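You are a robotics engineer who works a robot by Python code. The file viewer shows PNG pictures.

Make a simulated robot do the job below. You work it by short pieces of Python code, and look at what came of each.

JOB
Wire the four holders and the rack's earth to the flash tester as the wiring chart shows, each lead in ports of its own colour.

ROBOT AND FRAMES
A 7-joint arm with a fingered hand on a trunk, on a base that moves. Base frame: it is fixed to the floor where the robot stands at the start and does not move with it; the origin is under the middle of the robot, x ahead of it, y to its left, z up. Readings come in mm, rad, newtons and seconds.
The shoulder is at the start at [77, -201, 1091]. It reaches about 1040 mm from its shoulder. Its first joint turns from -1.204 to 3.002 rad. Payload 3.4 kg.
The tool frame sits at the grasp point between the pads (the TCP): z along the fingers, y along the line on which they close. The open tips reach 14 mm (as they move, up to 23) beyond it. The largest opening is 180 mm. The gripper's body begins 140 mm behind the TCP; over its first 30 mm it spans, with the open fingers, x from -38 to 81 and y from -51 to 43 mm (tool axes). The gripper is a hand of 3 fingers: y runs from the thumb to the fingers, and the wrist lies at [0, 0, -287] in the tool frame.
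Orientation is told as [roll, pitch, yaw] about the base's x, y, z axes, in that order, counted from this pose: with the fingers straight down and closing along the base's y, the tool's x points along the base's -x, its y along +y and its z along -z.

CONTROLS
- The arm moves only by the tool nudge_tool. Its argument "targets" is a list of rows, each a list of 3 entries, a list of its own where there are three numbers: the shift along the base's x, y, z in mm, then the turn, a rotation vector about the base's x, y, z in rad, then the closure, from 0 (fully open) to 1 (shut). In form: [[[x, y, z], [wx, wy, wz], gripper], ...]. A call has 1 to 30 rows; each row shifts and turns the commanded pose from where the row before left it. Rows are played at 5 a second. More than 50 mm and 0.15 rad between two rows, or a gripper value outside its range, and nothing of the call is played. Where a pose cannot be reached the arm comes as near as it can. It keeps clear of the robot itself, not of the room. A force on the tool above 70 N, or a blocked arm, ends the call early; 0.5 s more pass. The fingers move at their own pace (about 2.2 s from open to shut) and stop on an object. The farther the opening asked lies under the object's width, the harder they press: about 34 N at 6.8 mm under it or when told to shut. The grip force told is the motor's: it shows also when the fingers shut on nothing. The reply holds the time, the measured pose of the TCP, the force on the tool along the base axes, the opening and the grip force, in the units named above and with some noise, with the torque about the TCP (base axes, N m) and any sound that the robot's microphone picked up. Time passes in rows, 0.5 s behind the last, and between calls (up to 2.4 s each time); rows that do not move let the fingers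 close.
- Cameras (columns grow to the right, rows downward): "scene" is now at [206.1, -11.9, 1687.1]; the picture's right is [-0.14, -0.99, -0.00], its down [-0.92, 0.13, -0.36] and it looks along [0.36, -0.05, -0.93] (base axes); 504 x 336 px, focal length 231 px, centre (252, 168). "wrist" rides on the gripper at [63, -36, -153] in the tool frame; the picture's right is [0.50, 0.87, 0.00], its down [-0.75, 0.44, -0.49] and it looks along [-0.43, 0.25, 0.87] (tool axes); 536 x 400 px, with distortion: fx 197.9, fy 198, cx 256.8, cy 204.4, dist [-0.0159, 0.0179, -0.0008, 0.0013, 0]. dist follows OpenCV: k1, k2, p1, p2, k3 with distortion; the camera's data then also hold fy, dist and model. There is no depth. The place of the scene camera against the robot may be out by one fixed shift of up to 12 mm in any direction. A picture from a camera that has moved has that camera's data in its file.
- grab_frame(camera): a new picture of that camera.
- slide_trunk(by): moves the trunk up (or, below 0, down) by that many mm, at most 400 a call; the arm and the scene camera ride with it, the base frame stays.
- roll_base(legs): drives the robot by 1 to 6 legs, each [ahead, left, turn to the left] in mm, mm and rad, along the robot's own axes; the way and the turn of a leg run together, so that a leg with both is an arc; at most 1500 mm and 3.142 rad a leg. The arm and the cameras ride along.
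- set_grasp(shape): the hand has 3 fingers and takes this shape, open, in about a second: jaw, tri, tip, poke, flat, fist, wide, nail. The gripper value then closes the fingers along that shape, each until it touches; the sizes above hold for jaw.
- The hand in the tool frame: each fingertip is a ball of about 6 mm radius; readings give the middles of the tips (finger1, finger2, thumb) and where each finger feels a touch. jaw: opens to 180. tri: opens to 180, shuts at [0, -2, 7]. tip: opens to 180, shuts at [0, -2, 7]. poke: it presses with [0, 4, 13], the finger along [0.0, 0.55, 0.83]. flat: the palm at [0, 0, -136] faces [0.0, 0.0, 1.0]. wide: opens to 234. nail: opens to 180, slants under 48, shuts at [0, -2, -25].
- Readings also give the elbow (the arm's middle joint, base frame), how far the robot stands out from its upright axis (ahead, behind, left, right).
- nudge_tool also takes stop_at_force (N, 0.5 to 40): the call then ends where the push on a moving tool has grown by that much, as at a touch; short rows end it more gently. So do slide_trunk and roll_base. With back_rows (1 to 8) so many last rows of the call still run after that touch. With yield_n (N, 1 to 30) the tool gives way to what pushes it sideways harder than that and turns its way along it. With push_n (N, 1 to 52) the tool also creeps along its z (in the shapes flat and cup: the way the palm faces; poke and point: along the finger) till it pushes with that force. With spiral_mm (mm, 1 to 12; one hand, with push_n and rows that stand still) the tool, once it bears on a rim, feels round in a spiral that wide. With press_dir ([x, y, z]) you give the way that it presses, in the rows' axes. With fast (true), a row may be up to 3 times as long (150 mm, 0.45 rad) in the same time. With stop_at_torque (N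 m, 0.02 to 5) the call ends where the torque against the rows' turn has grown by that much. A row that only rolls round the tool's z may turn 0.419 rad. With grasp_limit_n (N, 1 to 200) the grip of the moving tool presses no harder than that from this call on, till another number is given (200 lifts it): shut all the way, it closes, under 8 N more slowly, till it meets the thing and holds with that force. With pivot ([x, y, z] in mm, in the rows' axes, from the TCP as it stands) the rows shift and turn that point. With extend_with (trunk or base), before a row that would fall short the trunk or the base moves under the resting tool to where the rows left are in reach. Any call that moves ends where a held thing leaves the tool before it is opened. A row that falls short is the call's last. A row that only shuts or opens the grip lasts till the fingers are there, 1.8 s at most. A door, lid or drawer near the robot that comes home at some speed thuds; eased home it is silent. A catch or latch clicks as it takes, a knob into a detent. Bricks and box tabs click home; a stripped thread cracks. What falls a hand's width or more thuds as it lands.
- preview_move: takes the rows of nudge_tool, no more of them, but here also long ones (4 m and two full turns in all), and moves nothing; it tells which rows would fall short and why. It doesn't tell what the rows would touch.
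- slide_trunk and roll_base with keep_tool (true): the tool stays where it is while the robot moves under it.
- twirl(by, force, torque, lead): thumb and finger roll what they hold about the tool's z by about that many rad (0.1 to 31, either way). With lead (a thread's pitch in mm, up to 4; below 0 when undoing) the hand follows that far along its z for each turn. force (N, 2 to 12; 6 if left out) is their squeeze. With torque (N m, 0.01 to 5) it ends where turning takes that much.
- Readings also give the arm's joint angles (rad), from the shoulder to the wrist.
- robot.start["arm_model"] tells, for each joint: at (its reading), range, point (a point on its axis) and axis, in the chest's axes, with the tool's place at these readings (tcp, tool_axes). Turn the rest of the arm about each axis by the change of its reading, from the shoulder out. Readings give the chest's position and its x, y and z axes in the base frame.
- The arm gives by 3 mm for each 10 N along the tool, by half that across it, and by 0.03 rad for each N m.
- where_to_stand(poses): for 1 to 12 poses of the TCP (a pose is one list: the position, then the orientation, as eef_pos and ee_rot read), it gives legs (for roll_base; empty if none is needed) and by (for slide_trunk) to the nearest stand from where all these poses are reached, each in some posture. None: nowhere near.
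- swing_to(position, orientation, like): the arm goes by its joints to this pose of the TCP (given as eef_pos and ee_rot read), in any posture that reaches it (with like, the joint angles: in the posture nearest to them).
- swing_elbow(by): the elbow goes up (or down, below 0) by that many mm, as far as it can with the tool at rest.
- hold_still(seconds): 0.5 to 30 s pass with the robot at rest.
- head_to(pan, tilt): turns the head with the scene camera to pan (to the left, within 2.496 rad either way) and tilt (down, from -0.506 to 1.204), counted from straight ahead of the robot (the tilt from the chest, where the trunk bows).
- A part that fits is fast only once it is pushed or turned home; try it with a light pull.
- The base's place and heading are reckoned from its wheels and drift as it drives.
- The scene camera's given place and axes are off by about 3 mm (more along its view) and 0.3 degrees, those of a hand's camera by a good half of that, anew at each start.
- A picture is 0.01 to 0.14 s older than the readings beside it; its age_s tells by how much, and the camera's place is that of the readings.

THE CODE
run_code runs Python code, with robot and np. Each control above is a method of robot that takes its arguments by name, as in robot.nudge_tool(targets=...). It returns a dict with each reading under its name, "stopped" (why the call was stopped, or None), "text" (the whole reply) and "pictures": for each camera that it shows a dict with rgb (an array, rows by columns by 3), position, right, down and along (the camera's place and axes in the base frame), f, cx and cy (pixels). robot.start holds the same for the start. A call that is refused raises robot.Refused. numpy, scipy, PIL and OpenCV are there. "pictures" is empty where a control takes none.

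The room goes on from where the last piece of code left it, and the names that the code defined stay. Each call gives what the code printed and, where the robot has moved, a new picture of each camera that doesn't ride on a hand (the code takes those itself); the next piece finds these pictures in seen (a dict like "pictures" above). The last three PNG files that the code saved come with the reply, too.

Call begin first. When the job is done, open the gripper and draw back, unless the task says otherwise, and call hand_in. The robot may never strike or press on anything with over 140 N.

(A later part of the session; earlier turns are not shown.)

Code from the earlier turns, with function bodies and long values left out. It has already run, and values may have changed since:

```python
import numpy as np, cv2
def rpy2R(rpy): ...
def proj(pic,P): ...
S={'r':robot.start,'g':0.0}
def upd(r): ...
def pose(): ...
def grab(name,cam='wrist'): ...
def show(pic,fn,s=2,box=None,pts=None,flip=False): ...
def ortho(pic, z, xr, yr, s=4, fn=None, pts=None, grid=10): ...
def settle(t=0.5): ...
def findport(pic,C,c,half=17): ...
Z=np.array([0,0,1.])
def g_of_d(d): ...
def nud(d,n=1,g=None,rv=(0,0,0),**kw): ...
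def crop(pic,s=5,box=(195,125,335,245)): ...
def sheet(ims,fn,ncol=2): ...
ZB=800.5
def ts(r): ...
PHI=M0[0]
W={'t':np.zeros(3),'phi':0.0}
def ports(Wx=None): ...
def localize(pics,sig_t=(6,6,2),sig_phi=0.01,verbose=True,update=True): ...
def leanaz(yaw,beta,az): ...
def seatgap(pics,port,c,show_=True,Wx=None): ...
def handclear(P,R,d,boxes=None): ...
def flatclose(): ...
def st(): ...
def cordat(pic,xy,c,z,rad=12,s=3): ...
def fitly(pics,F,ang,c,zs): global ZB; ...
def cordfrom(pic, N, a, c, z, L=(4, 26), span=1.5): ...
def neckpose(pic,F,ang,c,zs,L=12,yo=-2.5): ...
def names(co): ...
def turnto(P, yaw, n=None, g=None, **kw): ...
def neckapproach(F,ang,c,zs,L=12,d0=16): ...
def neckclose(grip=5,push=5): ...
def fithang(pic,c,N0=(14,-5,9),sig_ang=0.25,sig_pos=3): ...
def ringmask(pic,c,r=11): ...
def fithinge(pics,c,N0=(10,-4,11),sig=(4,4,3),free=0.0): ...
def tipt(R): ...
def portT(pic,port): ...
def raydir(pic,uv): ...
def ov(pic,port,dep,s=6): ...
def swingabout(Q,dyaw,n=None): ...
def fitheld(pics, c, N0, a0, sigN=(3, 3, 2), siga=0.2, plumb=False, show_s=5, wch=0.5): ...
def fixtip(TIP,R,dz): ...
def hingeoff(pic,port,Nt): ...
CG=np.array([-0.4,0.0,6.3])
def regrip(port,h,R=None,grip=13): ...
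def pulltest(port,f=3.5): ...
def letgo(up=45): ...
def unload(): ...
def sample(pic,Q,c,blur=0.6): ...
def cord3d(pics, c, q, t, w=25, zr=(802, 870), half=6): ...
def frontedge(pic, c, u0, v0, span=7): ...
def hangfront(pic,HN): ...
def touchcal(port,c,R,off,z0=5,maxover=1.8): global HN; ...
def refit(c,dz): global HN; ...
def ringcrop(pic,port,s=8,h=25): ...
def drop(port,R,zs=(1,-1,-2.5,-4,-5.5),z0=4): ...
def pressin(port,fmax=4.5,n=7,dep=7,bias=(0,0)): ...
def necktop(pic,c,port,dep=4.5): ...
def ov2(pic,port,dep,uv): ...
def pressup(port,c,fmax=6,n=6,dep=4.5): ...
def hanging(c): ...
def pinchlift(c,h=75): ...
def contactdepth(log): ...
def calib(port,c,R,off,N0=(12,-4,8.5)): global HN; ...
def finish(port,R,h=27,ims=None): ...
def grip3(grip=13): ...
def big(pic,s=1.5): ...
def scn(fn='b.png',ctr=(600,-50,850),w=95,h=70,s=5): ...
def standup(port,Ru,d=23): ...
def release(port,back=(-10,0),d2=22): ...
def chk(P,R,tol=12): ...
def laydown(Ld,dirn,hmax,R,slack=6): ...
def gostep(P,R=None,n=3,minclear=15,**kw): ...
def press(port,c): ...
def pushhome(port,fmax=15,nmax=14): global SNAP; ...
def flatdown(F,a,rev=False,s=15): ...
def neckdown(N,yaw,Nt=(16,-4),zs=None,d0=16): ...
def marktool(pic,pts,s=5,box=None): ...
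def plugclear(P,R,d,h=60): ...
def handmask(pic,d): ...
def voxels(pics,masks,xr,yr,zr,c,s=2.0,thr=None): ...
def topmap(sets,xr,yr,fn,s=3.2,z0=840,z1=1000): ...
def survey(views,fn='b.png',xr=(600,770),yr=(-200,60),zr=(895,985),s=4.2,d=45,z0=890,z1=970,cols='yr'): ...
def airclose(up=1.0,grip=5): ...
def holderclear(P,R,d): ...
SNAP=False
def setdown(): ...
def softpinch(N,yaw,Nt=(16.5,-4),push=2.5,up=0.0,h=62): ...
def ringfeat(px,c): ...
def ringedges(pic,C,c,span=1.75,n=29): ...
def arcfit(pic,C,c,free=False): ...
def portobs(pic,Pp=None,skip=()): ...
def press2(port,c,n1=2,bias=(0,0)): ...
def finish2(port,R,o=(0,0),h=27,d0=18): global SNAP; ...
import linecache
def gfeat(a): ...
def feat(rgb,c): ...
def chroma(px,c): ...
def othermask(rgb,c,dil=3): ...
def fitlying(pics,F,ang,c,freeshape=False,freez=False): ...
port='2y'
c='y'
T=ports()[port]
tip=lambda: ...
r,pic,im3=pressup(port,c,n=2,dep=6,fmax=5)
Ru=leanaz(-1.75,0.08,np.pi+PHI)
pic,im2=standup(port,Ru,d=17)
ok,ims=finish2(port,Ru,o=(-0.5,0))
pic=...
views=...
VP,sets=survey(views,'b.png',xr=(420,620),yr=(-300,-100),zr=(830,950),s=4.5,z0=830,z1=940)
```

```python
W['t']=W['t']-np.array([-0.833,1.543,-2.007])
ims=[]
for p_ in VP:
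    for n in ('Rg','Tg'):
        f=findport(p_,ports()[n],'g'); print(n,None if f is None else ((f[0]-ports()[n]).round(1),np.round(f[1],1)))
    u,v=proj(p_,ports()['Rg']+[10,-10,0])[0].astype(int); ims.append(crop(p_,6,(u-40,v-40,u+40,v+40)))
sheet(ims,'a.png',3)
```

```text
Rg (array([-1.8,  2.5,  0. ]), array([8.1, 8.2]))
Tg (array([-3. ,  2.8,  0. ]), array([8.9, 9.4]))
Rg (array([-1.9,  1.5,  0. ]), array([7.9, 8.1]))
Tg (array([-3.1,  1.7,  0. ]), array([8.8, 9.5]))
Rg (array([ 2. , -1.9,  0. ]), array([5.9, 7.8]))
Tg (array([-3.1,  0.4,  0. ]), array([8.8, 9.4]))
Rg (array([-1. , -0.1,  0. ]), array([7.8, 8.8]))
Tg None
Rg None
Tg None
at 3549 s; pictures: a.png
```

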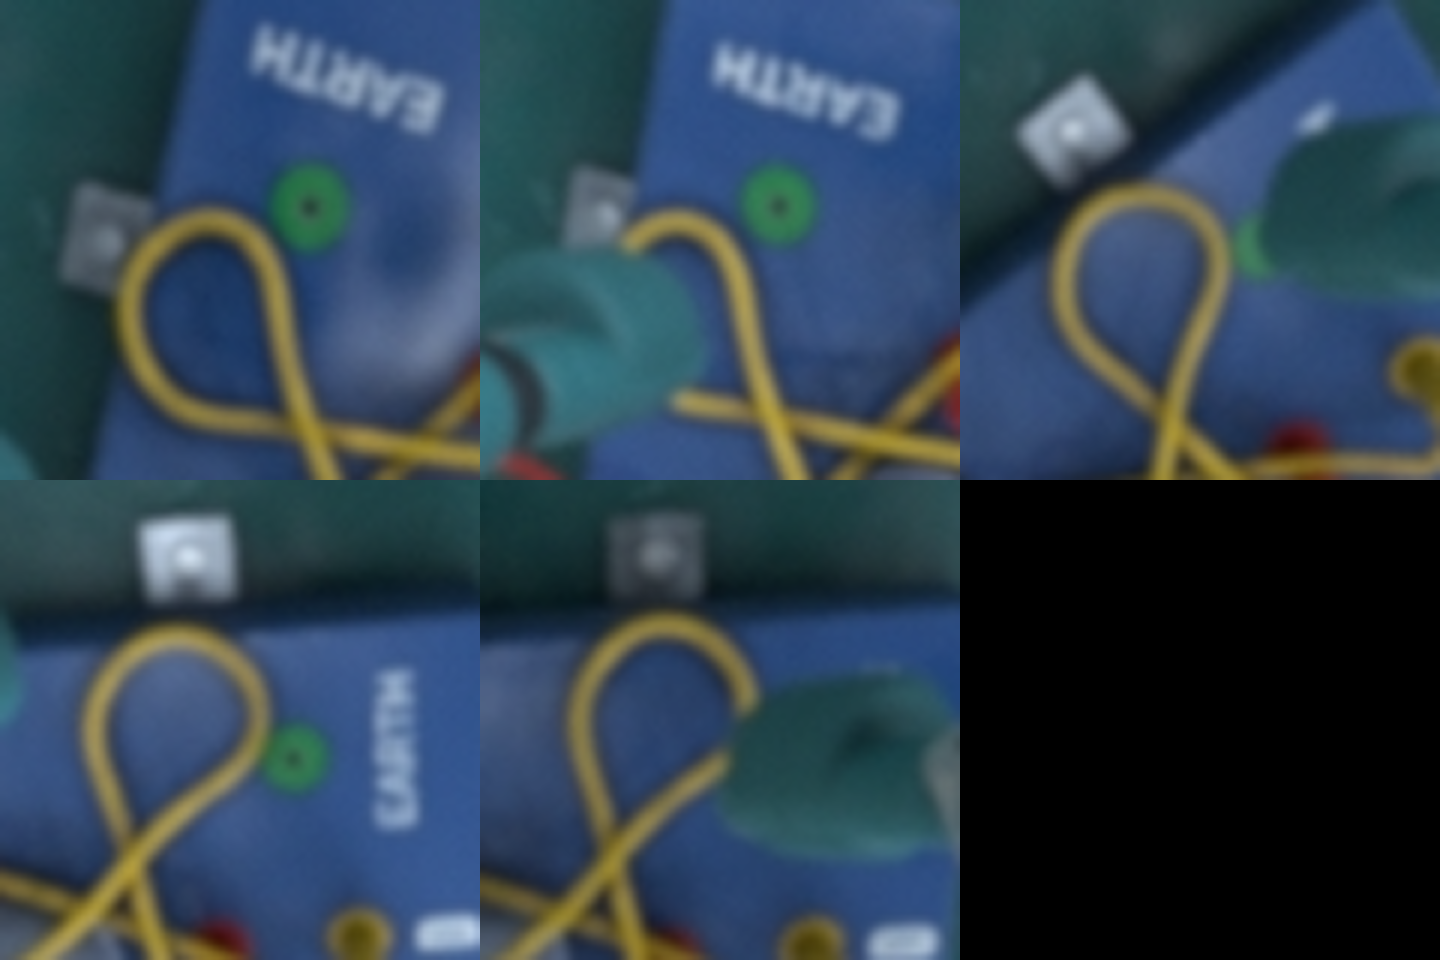

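```python
def gfeat0(a):
    a=a.astype(float); return a[...,1]-np.maximum(a[...,0],a[...,2])
def chroma(px,c):
    px=px.astype(float); R_,G_,B_=px[...,0],px[...,1],px[...,2]
    if c=='g': return 1.6*gfeat0(px)
    return {'r':(R_-G_),'y':(np.minimum(R_,G_*1.1)-B_)}[c]
for p_ in VP[:4]:
    for n in ('Rg','Tg'):
        f=findport(p_,ports()[n],'g'); a_=arcfit(p_,ports()[n],'g',free=True); print(n,None if f is None else ((f[0]-ports()[n]).round(1),np.round(f[1],1)),a_ and ((a_[0]-ports()[n]).round(1),np.round(a_[1:],2)))
localize(VP[:3],sig_t=(6,6,0.5))
R=rpy2R([0,0,-0.3]); T=ports()['Rg']
r=gostep([450,-205,930],R,n=2,step=20); nud([0,0,0],3,g=g_of_d(12)); r=nud([0,0,0],4,g=1.0,grasp_limit_n=3); ts(r)
P_=np.array([450,-205,T[2]+19]); print(plugclear(P_,R,7,h=45),plugclear(P_+[70,-12,0],R,7,h=45),holderclear(P_+[70,-12,0],R,7))
r=gostep(P_+[0,0,25],R,n=1,step=10,stop_at_force=2.5); pic=grab('q'); show(pic,'a.png',2); st()
```

```text
Rg (array([-0.5,  1.5,  0. ]), array([ 9.2, 12. ])) None
Tg (array([-3. ,  2.8,  0. ]), array([8.9, 9.4])) (array([-2.7,  2.6,  0. ]), array([ 0.12, 29.  ,  8.68]))
Rg (array([-1.7,  1.5,  0. ]), array([9.3, 9.6])) (array([-2. ,  1.6,  0. ]), array([ 0.05, 29.  ,  9.09]))
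Tg (array([-3.1,  1.7,  0. ]), array([8.8, 9.5])) (array([-3.2,  1.7,  0. ]), array([ 0.11, 29.  ,  8.57]))
Rg (array([ 1.6, -2. ,  0. ]), array([8.6, 9.5])) None
Tg (array([-3.1,  0.4,  0. ]), array([8.8, 9.4])) (array([-3.4,  0.1,  0. ]), array([ 0.1 , 29.  ,  8.52]))
Rg (array([ 0.4, -0.9,  0. ]), array([10.3, 12.1])) (array([-2.2, -0.1,  0. ]), array([ 0.12, 24.  ,  8.81]))
Tg None None
ports [['Tg'], ['Rg', 'Tg'], ['Tg']] shift [-1.661  1.454 -1.08   0.   ] rms px 0.33
F [0.4, -0.4, 0.8] w 0.1 gf 3.3 tips [[5, 3, 8], [-5, 3, 8], [0, -5, 8]] touch None 
(36.9, 'Dy') (34.8, 'Dr') 33.3
tcp [450.3, -206.5, 881.3] [0.001, 0.003, -0.297] elbow [130.0, -370.0, 1245.4] q [1.803, 1.354, -1.969, 2.128, 1.491, -1.374, -0.501] chest [2.8, 192.8, 1234.8] base [-13.5, 198.6, -0.002] out [524.0, 280.0, 270.0, 654.0] clr (118, 'rack', 4) F [-1.1, -0.1, -1.1]
at 3559 s; pictures: scene, a.png
```

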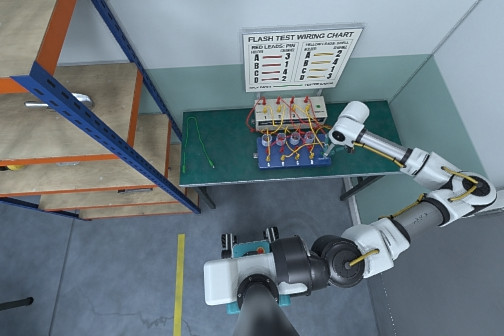

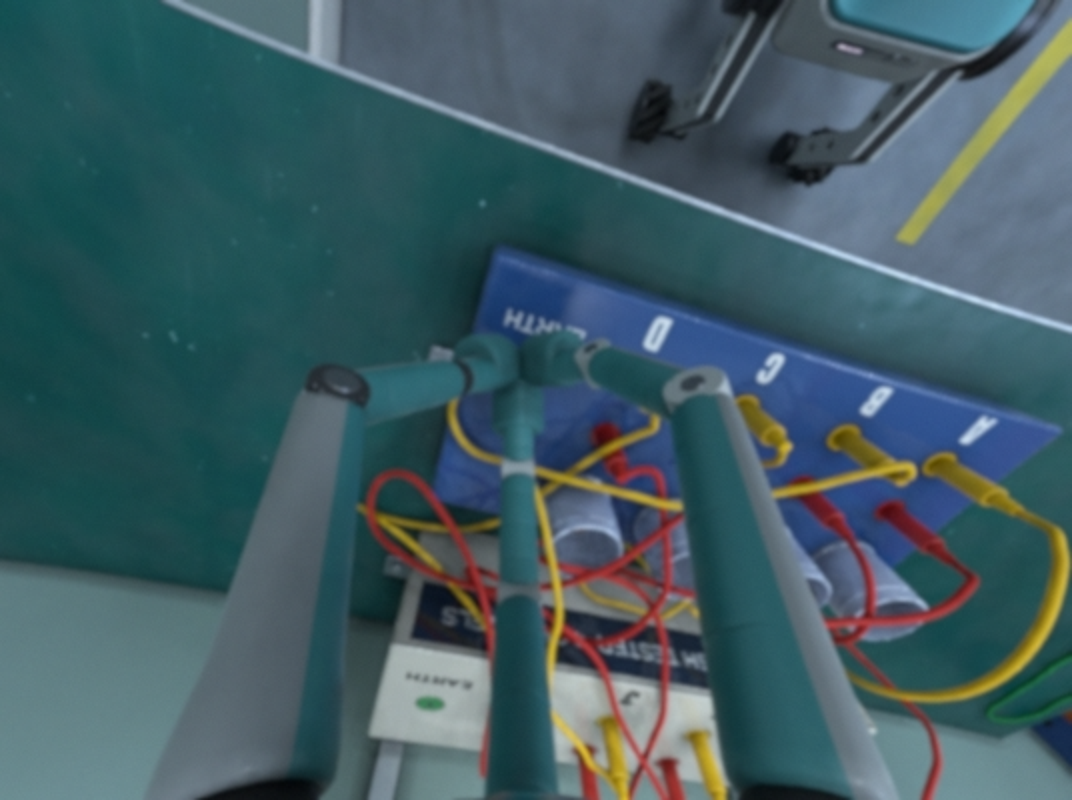

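```python
r=nud([0,-3,-(pose()[0][2]-(836.4+18))],6,stop_at_force=2); ts(r); print(pose()[0])
r=nud([35,-3,0],7,stop_at_force=2); ts(r); scn('a.png',(520,-190,850),45,40,8)
r=nud([32,-3,0],7,stop_at_force=2); ts(r); scn('b.png',(520,-190,850),45,40,8)
r=nud([-25,0,3],4,stop_at_force=2); r=nud([-20,0,25],4,stop_at_force=2); r=gostep([480,-200,940],R,n=1,step=15); r=gostep([515,-190,950],R,n=1,step=15,g=g_of_d(45)); settle(1); pic=grab('w'); show(pic,'c.png',2); st()
```

```text
F [-0.6, -0.1, -0.1] w 0.1 gf 2.6 tips [[5, 3, 8], [-5, 3, 8], [0, -5, 8]] touch None 
[ 449.3 -211.2  852.3]
F [-0.1, 0.5, -0.2] w 0.1 gf 2.8 tips [[5, 3, 8], [-5, 3, 8], [0, -5, 8]] touch None 
F [0.2, -0.4, 0.2] w 0.1 gf 3.1 tips [[5, 3, 8], [-5, 3, 8], [0, -5, 8]] touch None 
tcp [515.9, -190.5, 949.8] [-0.002, 0.005, -0.306] elbow [186.1, -348.9, 1262.5] q [1.826, 1.201, -1.813, 1.953, 1.623, -1.506, -0.525] chest [4.7, 192.8, 1235.3] base [-13.5, 198.6, -0.002] out [611.0, 280.0, 270.0, 632.0] clr (163, 'rack', 4) F [0.0, 0.0, -0.5]
at 3571 s; pictures: scene, a.png, b.png, c.png
```

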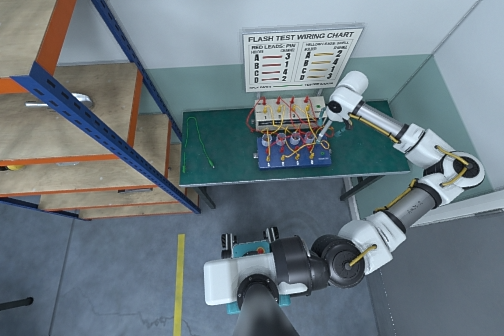

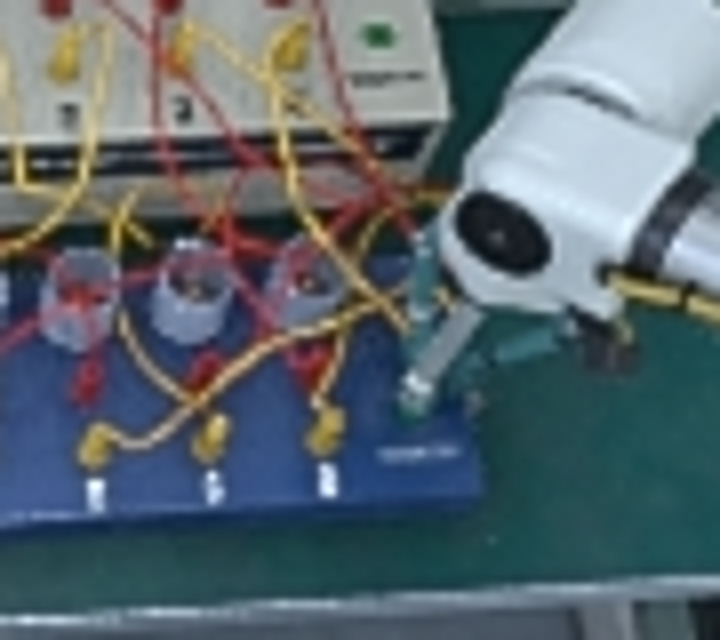

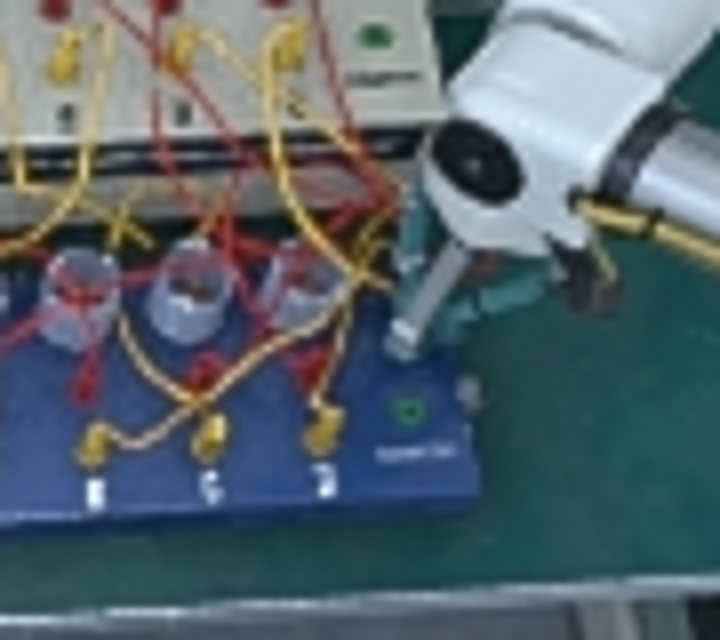

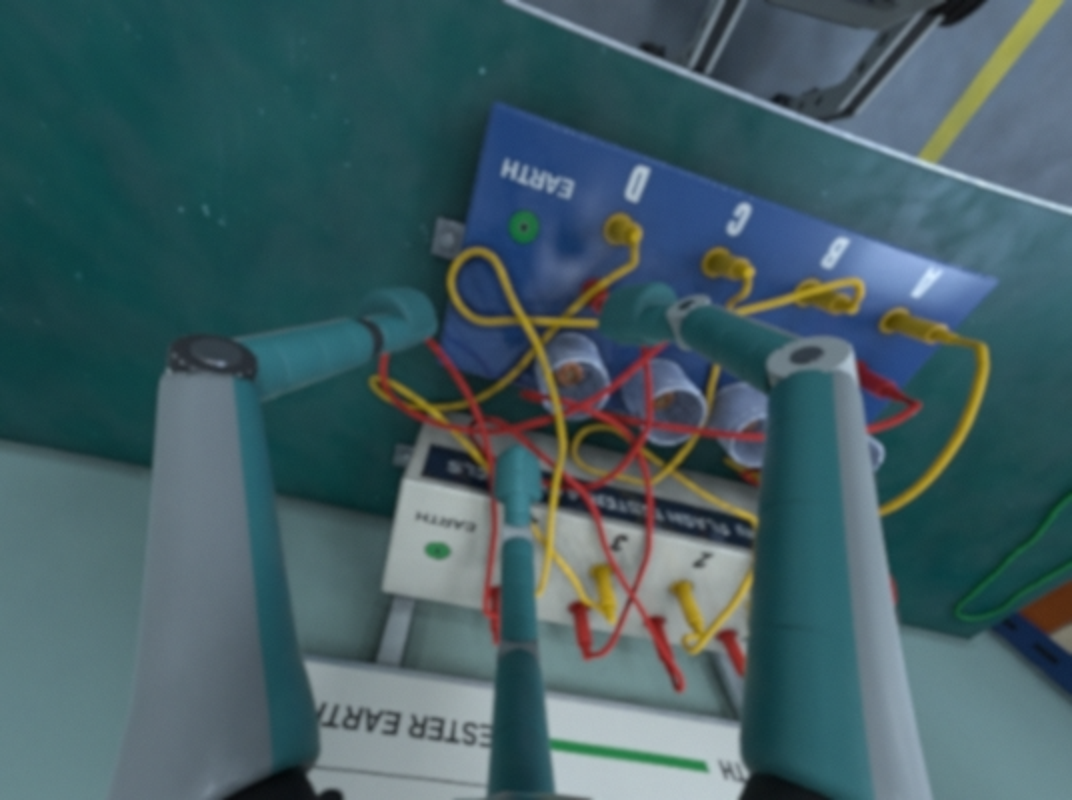

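```python
r=gostep([455,-207,900],R,n=2,step=20,g=g_of_d(14)); r=nud([0,0,0],4,g=1.0,grasp_limit_n=3); ts(r)
r=nud([0,-3,-(pose()[0][2]-(836.4+19.5))],8,stop_at_force=2); ts(r); print(pose()[0])
P_=pose()[0]; print(plugclear(P_+[88,-6,0],R,7,h=45),holderclear(P_+[88,-6,0],R,7))
r=nud([88,-6,0],16,stop_at_force=1.8); ts(r); settle(1.5); scn('b.png',(520,-190,850),45,40,8)
r=nud([-60,3,2],10,stop_at_force=2); r=nud([-20,0,25],4,stop_at_force=2); r=gostep([480,-200,940],R,n=1,step=15); r=gostep([515,-190,950],R,n=1,step=15,g=g_of_d(45)); settle(1); pic=grab('w'); show(pic,'c.png',2); st(); localize([pic],sig_t=(6,6,0.3))
```

```text
F [-0.3, -0.5, -0.5] w 0.3 gf 3.7 tips [[5, 2, 7], [-4, 4, 7], [0, -5, 7]] touch None 
F [0.3, -0.3, 0.1] w 0.3 gf 2.9 tips [[5, 2, 7], [-4, 4, 7], [0, -5, 7]] touch None 
[ 455.3 -209.8  858. ]
(38.5, 'Dr') 29.8
F [-0.4, 0.2, 1.0] w 0.3 gf 2.8 tips [[5, 2, 7], [-4, 4, 7], [0, -5, 7]] touch None 
tcp [516.5, -189.0, 952.3] [0.001, -0.003, -0.306] elbow [181.1, -348.8, 1263.0] q [1.822, 1.203, -1.812, 1.958, 1.618, -1.501, -0.524] chest [3.9, 192.8, 1237.6] base [-13.5, 198.6, -0.002] out [610.0, 280.0, 270.0, 632.0] clr (164, 'rack', 4) F [-0.1, -0.5, -0.2]
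ports [['Rg', 'Tg']] shift [ 1.079  0.43   0.106 -0.001] rms px 0.09
at 3591 s; pictures: scene, b.png, c.png
```

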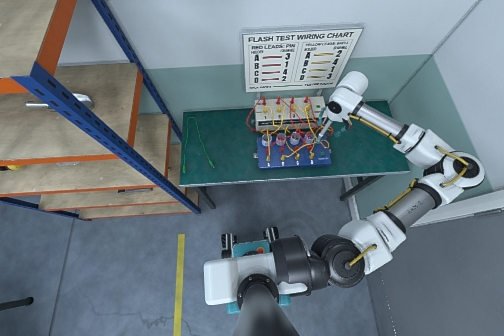

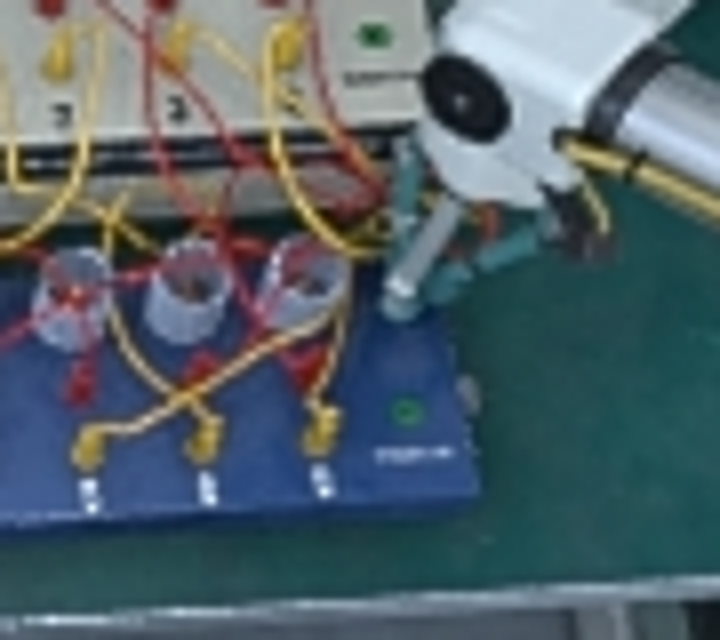

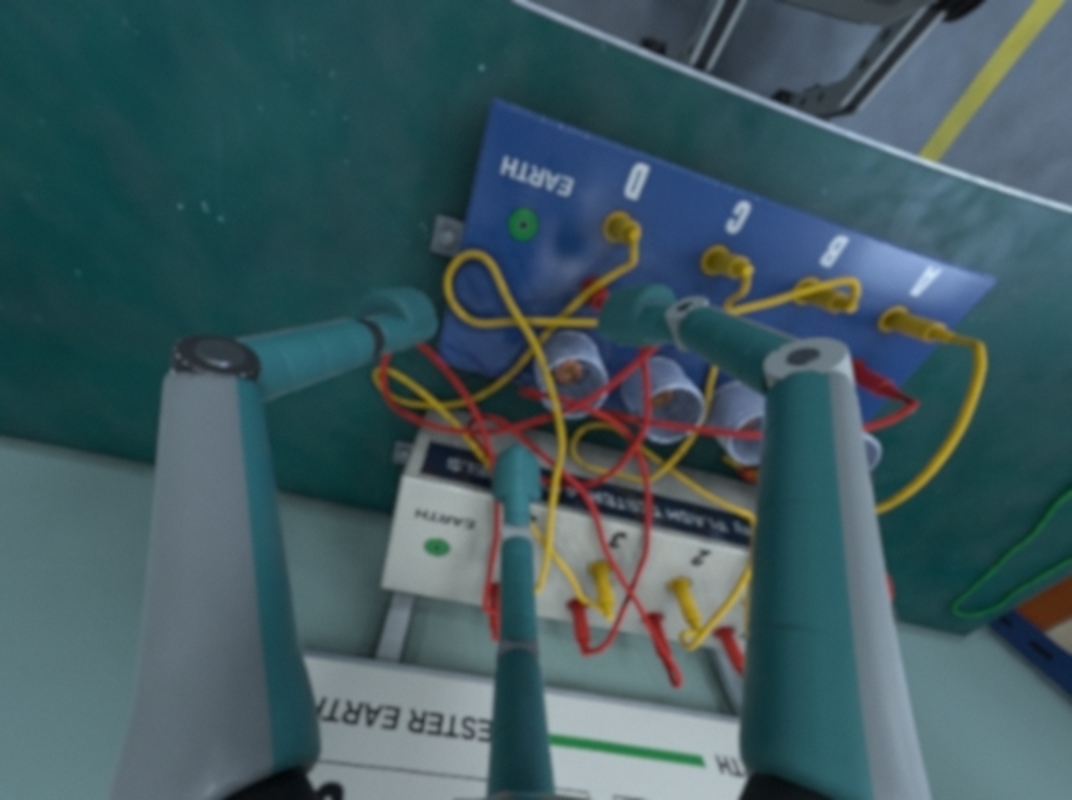

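```python
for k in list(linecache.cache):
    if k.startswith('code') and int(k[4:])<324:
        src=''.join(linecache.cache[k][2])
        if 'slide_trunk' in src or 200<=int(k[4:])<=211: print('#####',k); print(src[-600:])
r=gostep([480,-100,1060],rpy2R([0,0,0]),n=1,step=30); r=gostep([500,250,1020],rpy2R([0,0,0.1]),n=3,step=30); r=gostep([520,345,870],rpy2R([0,0,0.1]),n=2,step=25,g=g_of_d(28)); settle(0.6); pic=grab('v'); show(pic,'a.png',2); ortho(pic,ZB+6,(440,580),(280,420),s=5.5,fn='b.png'); st()
```

```text
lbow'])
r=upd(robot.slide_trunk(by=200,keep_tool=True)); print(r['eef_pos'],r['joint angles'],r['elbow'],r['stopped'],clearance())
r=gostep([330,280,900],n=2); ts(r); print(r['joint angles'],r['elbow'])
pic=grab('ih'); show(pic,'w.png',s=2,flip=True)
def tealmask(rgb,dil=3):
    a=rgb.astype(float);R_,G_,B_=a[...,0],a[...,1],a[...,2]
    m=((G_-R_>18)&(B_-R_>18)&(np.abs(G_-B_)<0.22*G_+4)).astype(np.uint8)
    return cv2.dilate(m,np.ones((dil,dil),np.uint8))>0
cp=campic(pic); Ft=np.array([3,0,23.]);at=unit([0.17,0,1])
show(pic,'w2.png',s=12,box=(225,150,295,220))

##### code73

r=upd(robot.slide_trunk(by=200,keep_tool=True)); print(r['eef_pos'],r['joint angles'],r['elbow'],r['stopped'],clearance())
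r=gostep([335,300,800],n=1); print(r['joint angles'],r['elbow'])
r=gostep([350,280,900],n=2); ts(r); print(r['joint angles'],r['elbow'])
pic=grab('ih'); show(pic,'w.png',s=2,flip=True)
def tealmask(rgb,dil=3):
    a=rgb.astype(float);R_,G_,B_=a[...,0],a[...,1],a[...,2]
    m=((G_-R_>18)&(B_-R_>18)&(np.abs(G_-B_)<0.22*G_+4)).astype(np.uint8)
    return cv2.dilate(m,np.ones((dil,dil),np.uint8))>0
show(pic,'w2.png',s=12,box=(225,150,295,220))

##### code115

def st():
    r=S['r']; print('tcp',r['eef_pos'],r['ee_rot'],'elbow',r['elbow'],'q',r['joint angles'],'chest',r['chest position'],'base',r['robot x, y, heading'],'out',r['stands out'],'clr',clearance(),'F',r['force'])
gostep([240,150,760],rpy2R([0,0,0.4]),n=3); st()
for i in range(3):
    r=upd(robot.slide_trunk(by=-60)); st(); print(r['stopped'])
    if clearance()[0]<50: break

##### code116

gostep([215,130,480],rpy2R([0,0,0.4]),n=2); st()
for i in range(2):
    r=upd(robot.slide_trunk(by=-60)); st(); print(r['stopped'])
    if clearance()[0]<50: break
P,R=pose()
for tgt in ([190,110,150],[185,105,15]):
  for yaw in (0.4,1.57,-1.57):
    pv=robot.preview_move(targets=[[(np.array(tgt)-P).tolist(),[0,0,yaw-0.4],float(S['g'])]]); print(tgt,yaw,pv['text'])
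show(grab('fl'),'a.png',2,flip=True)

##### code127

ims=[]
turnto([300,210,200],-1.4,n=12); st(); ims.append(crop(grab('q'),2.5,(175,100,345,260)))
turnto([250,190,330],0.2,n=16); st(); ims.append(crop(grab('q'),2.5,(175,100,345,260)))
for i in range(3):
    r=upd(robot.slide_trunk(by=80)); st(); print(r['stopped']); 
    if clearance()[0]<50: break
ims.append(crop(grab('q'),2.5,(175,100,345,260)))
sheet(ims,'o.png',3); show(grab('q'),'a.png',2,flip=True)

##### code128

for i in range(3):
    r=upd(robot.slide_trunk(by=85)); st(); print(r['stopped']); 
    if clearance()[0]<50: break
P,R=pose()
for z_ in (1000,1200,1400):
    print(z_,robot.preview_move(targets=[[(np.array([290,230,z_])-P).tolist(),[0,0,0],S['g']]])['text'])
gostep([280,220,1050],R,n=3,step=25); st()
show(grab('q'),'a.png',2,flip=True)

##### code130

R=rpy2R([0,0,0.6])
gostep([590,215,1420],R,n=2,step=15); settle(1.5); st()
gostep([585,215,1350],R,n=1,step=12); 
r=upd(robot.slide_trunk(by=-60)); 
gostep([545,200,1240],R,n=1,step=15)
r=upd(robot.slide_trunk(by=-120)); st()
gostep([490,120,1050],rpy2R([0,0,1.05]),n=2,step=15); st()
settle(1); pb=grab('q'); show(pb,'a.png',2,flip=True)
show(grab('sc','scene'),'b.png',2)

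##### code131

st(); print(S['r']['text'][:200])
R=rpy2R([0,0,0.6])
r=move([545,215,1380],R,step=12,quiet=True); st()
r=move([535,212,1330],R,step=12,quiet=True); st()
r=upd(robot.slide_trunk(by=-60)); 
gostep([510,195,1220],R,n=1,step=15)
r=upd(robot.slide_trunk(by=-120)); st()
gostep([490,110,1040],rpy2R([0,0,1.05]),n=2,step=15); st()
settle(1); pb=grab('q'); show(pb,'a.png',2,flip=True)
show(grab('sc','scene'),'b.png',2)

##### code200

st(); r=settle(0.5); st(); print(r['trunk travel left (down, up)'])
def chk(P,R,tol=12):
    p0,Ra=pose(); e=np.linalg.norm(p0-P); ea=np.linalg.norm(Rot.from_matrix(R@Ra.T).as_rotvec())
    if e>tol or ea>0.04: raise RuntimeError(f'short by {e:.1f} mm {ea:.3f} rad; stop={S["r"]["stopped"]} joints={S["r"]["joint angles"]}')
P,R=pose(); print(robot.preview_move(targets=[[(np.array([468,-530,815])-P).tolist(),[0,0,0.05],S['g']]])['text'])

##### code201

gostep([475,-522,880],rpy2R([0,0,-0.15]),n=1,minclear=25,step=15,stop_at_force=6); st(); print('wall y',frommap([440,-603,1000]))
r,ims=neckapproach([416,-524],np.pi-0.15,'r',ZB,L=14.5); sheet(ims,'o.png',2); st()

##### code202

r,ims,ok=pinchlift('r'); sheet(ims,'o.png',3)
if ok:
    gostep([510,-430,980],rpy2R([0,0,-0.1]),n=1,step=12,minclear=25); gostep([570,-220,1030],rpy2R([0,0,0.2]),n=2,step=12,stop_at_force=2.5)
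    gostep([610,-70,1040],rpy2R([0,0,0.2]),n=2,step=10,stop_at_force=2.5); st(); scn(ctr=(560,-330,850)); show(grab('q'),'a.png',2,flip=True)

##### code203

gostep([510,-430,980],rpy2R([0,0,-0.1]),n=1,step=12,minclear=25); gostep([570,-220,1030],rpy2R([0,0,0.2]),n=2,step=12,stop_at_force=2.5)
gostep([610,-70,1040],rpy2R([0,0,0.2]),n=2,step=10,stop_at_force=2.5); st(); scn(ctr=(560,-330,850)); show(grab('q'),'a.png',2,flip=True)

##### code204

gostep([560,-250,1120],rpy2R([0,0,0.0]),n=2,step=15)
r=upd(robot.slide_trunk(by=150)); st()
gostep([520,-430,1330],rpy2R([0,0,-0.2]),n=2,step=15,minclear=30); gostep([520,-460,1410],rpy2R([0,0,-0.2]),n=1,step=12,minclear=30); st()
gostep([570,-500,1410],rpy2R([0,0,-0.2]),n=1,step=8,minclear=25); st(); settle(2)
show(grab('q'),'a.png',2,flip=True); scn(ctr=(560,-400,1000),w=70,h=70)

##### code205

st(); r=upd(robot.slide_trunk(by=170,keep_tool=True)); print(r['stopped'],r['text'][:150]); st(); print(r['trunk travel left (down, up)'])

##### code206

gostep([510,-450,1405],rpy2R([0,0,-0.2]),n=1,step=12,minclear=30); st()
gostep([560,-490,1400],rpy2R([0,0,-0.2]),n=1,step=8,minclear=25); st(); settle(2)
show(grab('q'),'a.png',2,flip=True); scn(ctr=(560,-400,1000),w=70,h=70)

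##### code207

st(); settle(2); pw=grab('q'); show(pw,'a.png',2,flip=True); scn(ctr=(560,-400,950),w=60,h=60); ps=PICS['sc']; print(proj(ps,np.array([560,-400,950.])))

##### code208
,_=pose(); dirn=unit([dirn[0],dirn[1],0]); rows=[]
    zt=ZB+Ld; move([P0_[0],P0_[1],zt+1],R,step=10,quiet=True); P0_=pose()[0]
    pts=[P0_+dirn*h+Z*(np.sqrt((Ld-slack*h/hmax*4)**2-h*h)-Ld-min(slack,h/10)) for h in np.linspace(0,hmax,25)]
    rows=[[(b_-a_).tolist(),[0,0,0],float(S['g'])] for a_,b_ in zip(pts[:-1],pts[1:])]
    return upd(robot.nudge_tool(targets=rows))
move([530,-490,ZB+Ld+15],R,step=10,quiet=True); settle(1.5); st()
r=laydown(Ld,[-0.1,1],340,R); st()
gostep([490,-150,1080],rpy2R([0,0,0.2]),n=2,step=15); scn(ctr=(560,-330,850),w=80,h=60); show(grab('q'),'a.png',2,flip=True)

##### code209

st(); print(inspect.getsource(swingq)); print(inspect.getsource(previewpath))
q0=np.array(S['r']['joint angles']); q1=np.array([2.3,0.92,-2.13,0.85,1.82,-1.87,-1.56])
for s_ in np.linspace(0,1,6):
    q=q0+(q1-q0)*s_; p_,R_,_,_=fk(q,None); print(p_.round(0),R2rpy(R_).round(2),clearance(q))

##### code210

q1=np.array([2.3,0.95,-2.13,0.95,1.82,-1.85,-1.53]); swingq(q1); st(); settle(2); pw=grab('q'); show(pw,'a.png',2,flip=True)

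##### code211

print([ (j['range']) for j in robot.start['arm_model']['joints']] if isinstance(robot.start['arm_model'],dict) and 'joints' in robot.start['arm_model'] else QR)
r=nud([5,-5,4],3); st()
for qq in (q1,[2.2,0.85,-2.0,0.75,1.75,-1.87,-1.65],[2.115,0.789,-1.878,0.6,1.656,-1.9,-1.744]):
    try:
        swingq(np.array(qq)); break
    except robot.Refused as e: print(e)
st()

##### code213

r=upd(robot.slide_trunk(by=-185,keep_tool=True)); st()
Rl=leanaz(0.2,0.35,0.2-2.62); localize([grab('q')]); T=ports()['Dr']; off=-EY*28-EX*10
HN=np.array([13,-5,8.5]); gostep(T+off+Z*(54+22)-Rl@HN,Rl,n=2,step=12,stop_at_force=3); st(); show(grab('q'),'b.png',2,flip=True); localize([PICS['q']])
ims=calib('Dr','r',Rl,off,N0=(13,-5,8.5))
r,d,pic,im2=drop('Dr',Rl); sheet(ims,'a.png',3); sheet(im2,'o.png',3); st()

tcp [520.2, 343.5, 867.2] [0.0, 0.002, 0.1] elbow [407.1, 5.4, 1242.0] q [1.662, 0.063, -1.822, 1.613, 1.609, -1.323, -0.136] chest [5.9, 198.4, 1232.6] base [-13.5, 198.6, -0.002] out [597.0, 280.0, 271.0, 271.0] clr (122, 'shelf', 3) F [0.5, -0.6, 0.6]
at 3602 s; pictures: scene, a.png, b.png
```

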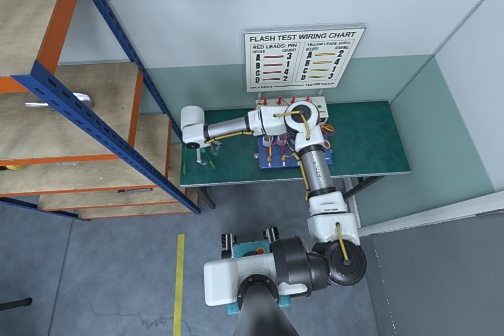

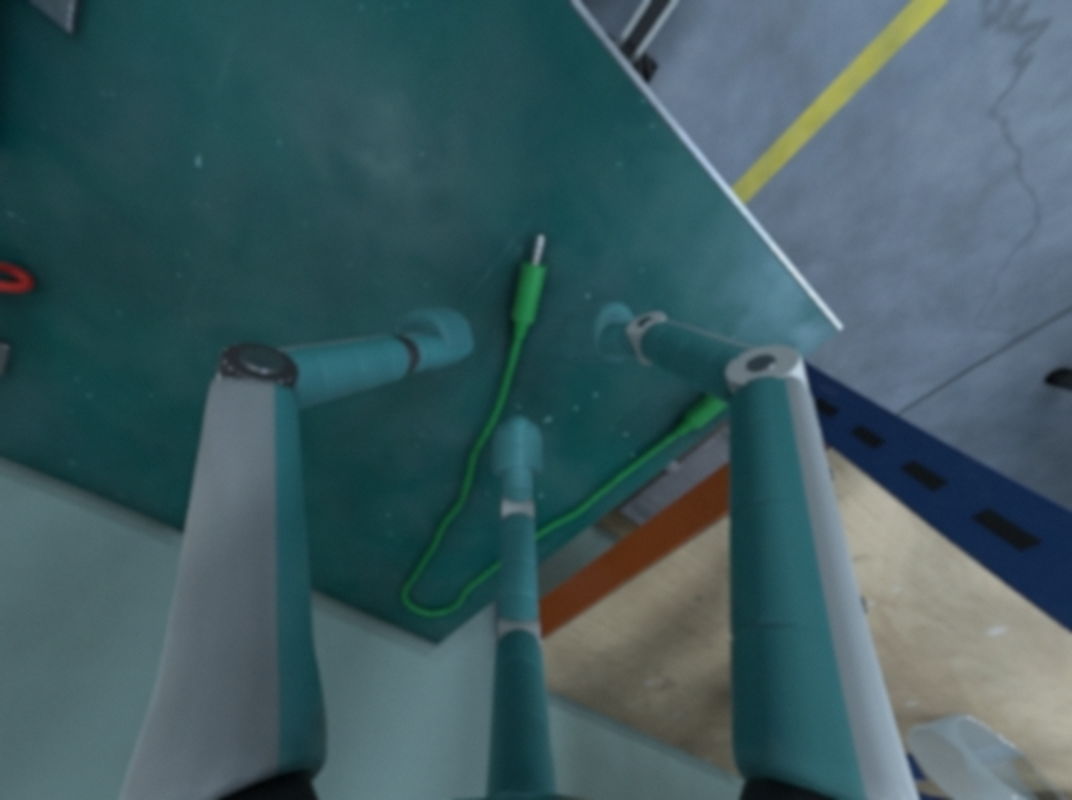

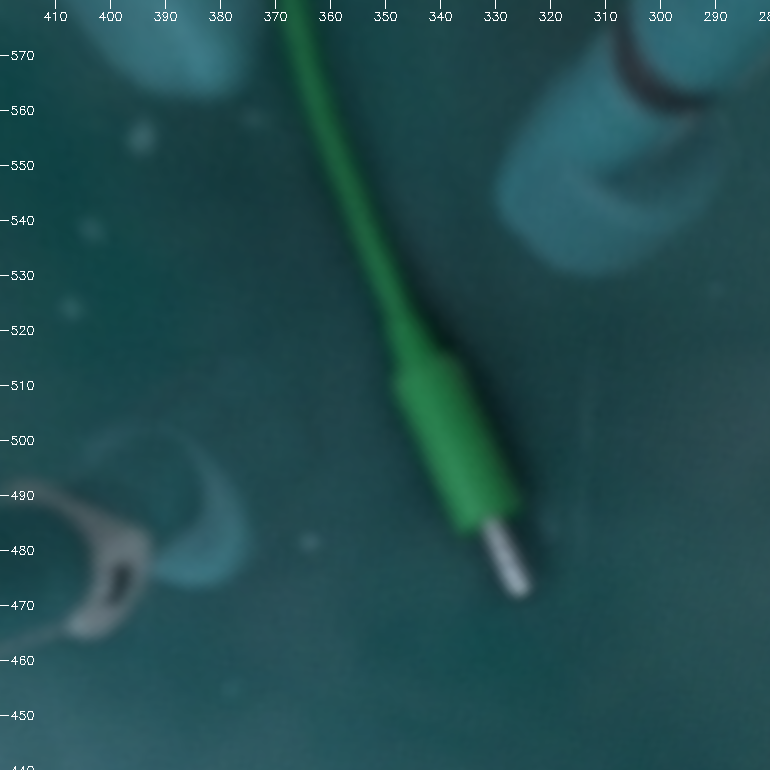

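```python
c='g'; F,a,x,e=fitly([pic],[486,331],np.pi+0.4,'g',ZB); N=F-40*a; t=cordfrom(pic,N,a,'g',ZB); h=np.arctan2(-t[1],-t[0]); print(F,x[2],e,N,h); print(S['r']['trunk travel left (down, up)'])
if e<0.5 and abs(h-0.4)<0.2:
    pic=softpinch(N,h-0.3,Nt=(17.5,-8),push=2.5); show(pic,'b.png',2); st()
```

```text
[485.332 331.071 807.   ] 3.55751339132146 0.22342136180670352 [521.922 347.233 807.   ] 0.3734520436350655
[-341.0, 202.0]
err [-2.239 -1.102  4.891]
F [0.4, 0.1, -0.7] w 20.6 gf 0.1 tips [[14, 8, 7], [-14, 9, 7], [0, -16, 7]] touch None stopped in row 10: the force on the tool changed by as much as was asked; the commanded pose now lies on the row's line, as far along as the tool got
err [-0.454  0.088 -1.031]
h 14.2692177762126
F [0.6, 1.4, 1.7] w 0.1 gf 4.8 tips [[6, 3, 8], [-5, 4, 8], [0, -6, 8]] touch [None, [-5.6, 0.8, 14.3], None] 
F [-0.4, -0.6, 0.4] w 0.1 gf 5.1 tips [[6, 4, 8], [-2, 4, 7], [0, -6, 8]] touch None 
tcp [538.1, 353.7, 889.1] [0.003, 0.002, 0.079] elbow [404.1, 19.4, 1251.6] q [1.67, 0.03, -1.787, 1.527, 1.639, -1.358, -0.168] chest [5.3, 198.0, 1235.7] base [-13.5, 198.6, -0.002] out [602.0, 280.0, 271.0, 271.0] clr (111, 'shelf', 3) F [0.3, -0.5, -0.5]
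at 3615 s; pictures: scene, a.png, b.png
```

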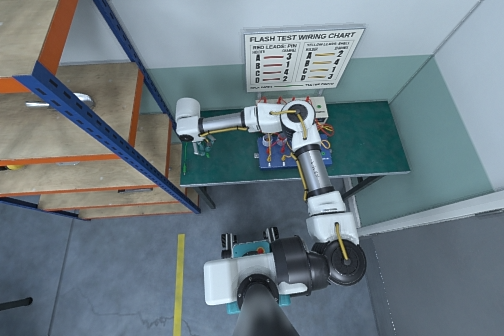

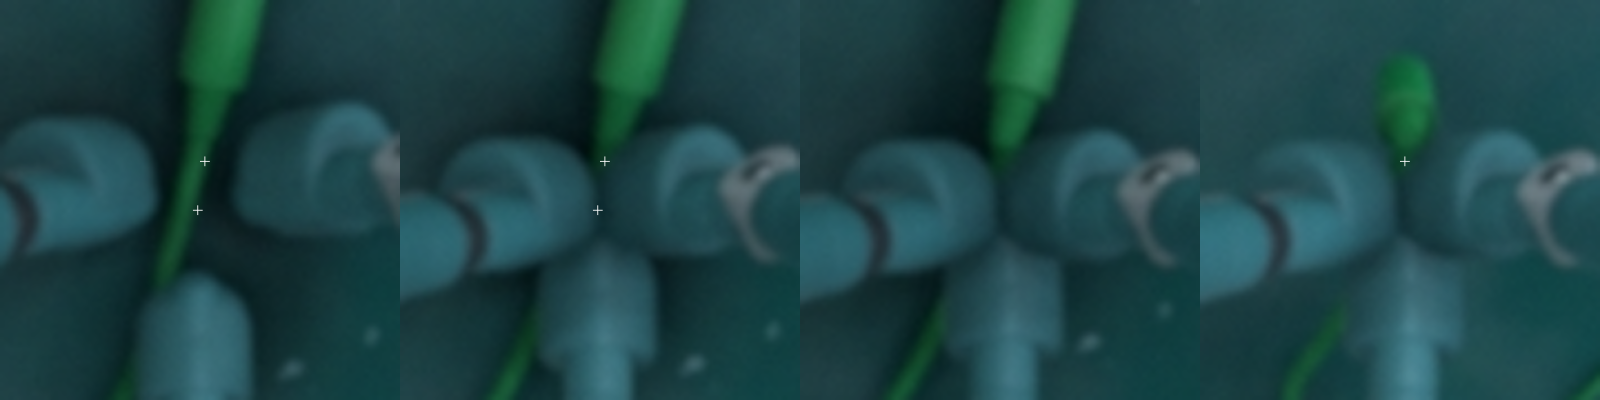

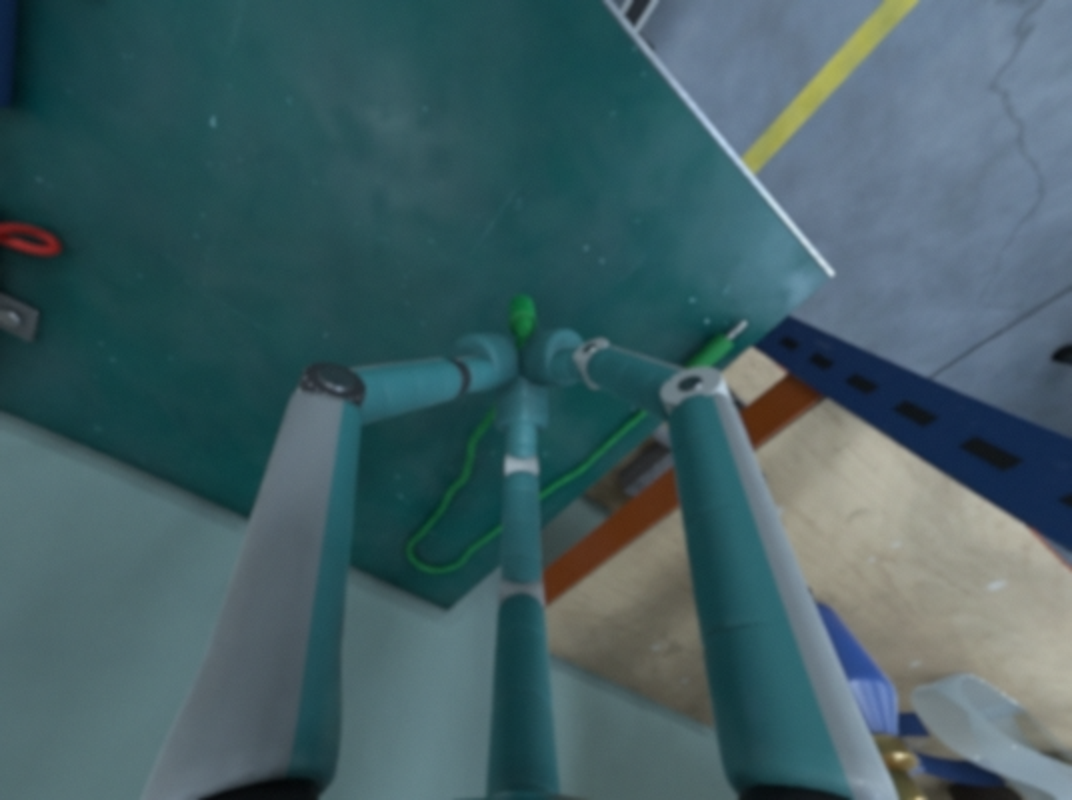

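```python
ims=[crop(pic,8,(225,135,300,225))]; ts(settle(0.5))
r=gostep([545,300,1000],rpy2R([0,0,0.08]),n=2,step=12,stop_at_force=2.5); settle(0.6); ts(S['r']); ims.append(crop(grab('q'),8,(225,135,300,225)))
r=gostep([545,270,1120],rpy2R([0,0,0.08]),n=2,step=12,stop_at_force=2.5); settle(0.6); ts(S['r']); ims.append(crop(grab('q'),8,(225,135,300,225)))
sheet(ims,'a.png',3); scn('b.png',(580,300,950),65,65,7); st()
```

```text
F [-0.1, 0.3, 0.0] w 0.1 gf 5.5 tips [[6, 4, 8], [-2, 4, 7], [0, -6, 8]] touch None 
F [-0.2, 0.6, -1.2] w 0.1 gf 5.4 tips [[6, 4, 8], [-2, 4, 7], [0, -6, 8]] touch None 
F [-0.6, 0.3, -1.1] w 0.1 gf 5.2 tips [[6, 4, 8], [-2, 3, 7], [0, -6, 8]] touch None 
tcp [544.7, 270.5, 1119.0] [-0.001, 0.001, 0.077] elbow [382.2, -55.8, 1365.8] q [1.901, 0.222, -1.534, 1.599, 1.864, -1.667, -0.257] chest [2.2, 197.9, 1252.9] base [-13.5, 198.6, -0.002] out [609.0, 280.0, 271.0, 320.0] clr (192, 'shelf', 3) F [-0.6, 0.3, -1.1]
at 3629 s; pictures: scene, a.png, b.png
```

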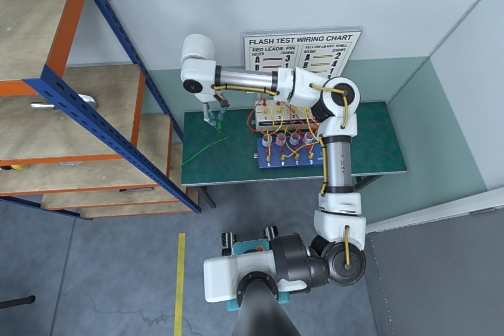

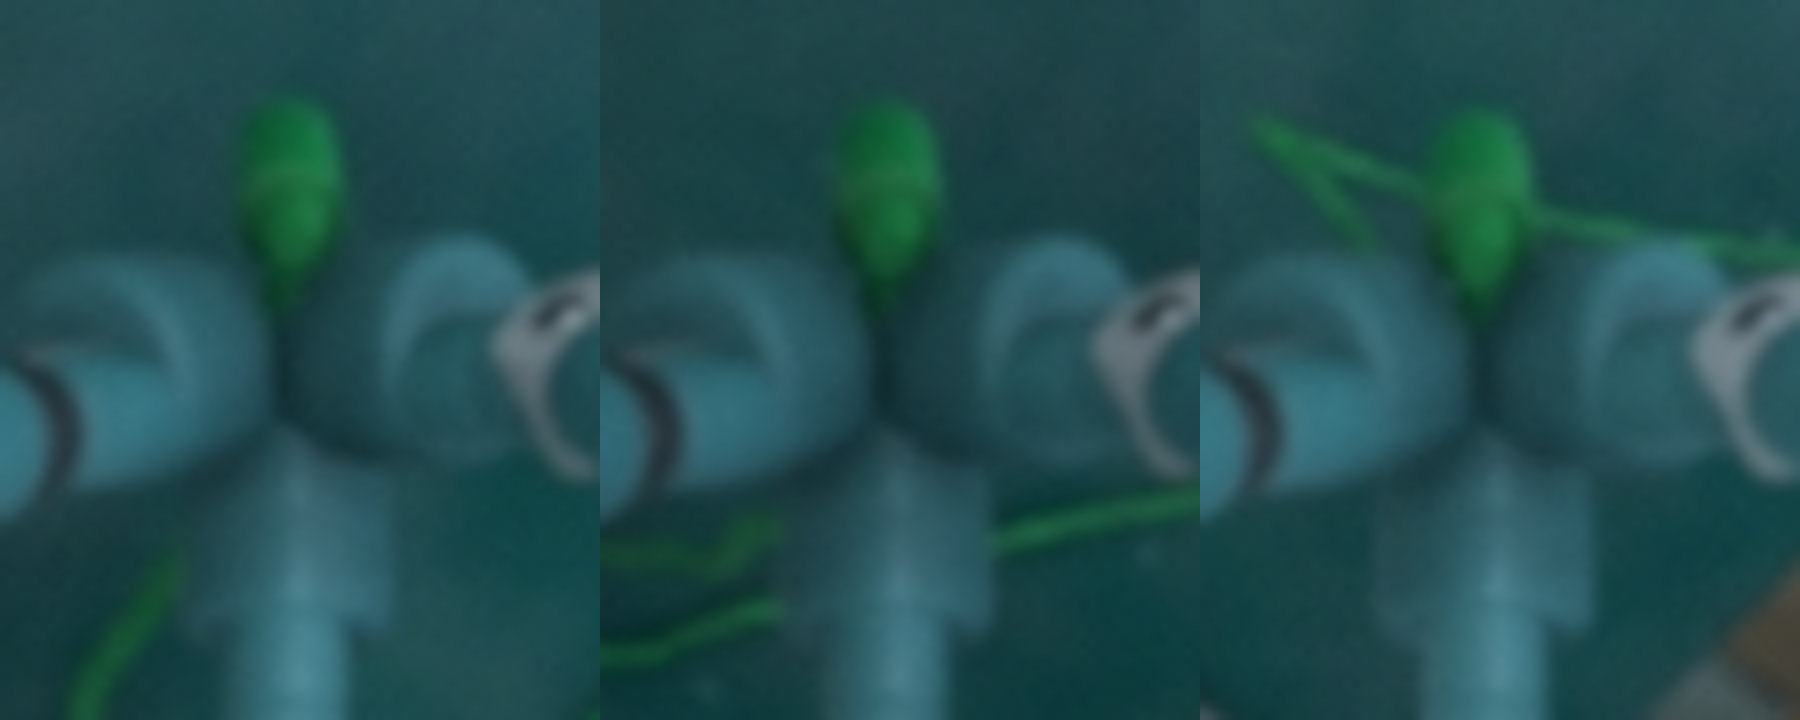

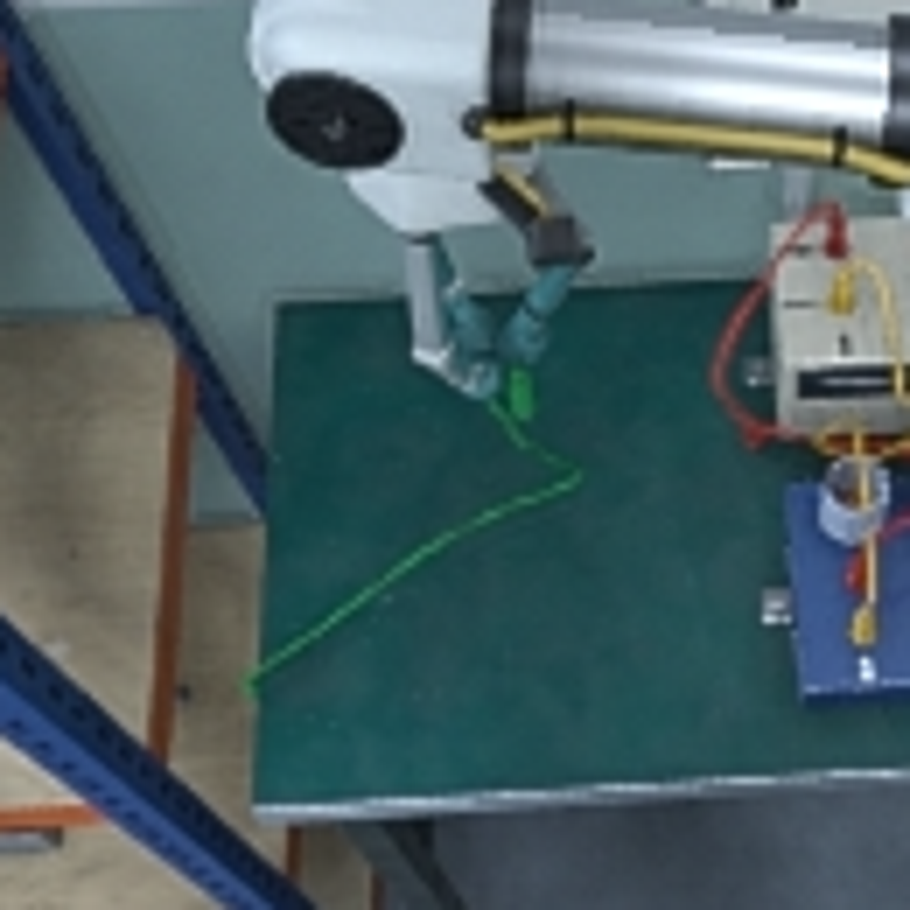

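```python
show(grab('w'),'a.png',2); Rc=rpy2R([0,0,0.08])
r=upd(robot.slide_trunk(by=100,stop_at_force=2.5)); st(); print(r['stopped']); ims=[crop(grab('q'),6,(225,135,300,225))]
r=gostep([530,340,1260],Rc,n=2,step=10,stop_at_force=2.5); settle(0.6); st(); ts(S['r']); pic=grab('q'); ims.append(crop(pic,6,(225,135,300,225))); show(pic,'b.png',2); scn('c.png',(520,380,950),65,75,6)
```

```text
tcp [545.1, 269.8, 1221.0] [-0.001, 0.003, 0.077] elbow [393.4, -36.3, 1375.3] q [1.59, 0.162, -1.182, 1.58, 1.59, -1.965, -0.229] chest [-6.0, 196.1, 1354.4] base [-13.5, 198.6, -0.002] out [608.0, 280.0, 271.0, 310.0] clr (193, 'shelf', 3) F [0.0, 0.8, 1.0]
None
tcp [530.3, 338.4, 1261.1] [0.0, -0.003, 0.079] elbow [377.4, 12.4, 1468.6] q [1.864, 0.042, -1.408, 1.412, 1.831, -1.784, -0.23] chest [-5.9, 197.8, 1351.6] base [-13.5, 198.6, -0.002] out [595.0, 280.0, 271.0, 271.0] clr (127, 'shelf', 3) F [-1.0, 0.4, 0.1]
F [-1.0, 0.4, 0.1] w 0.1 gf 5.0 tips [[6, 4, 8], [-2, 3, 7], [0, -6, 8]] touch None
at 3641 s; pictures: scene, a.png, b.png, c.png
```

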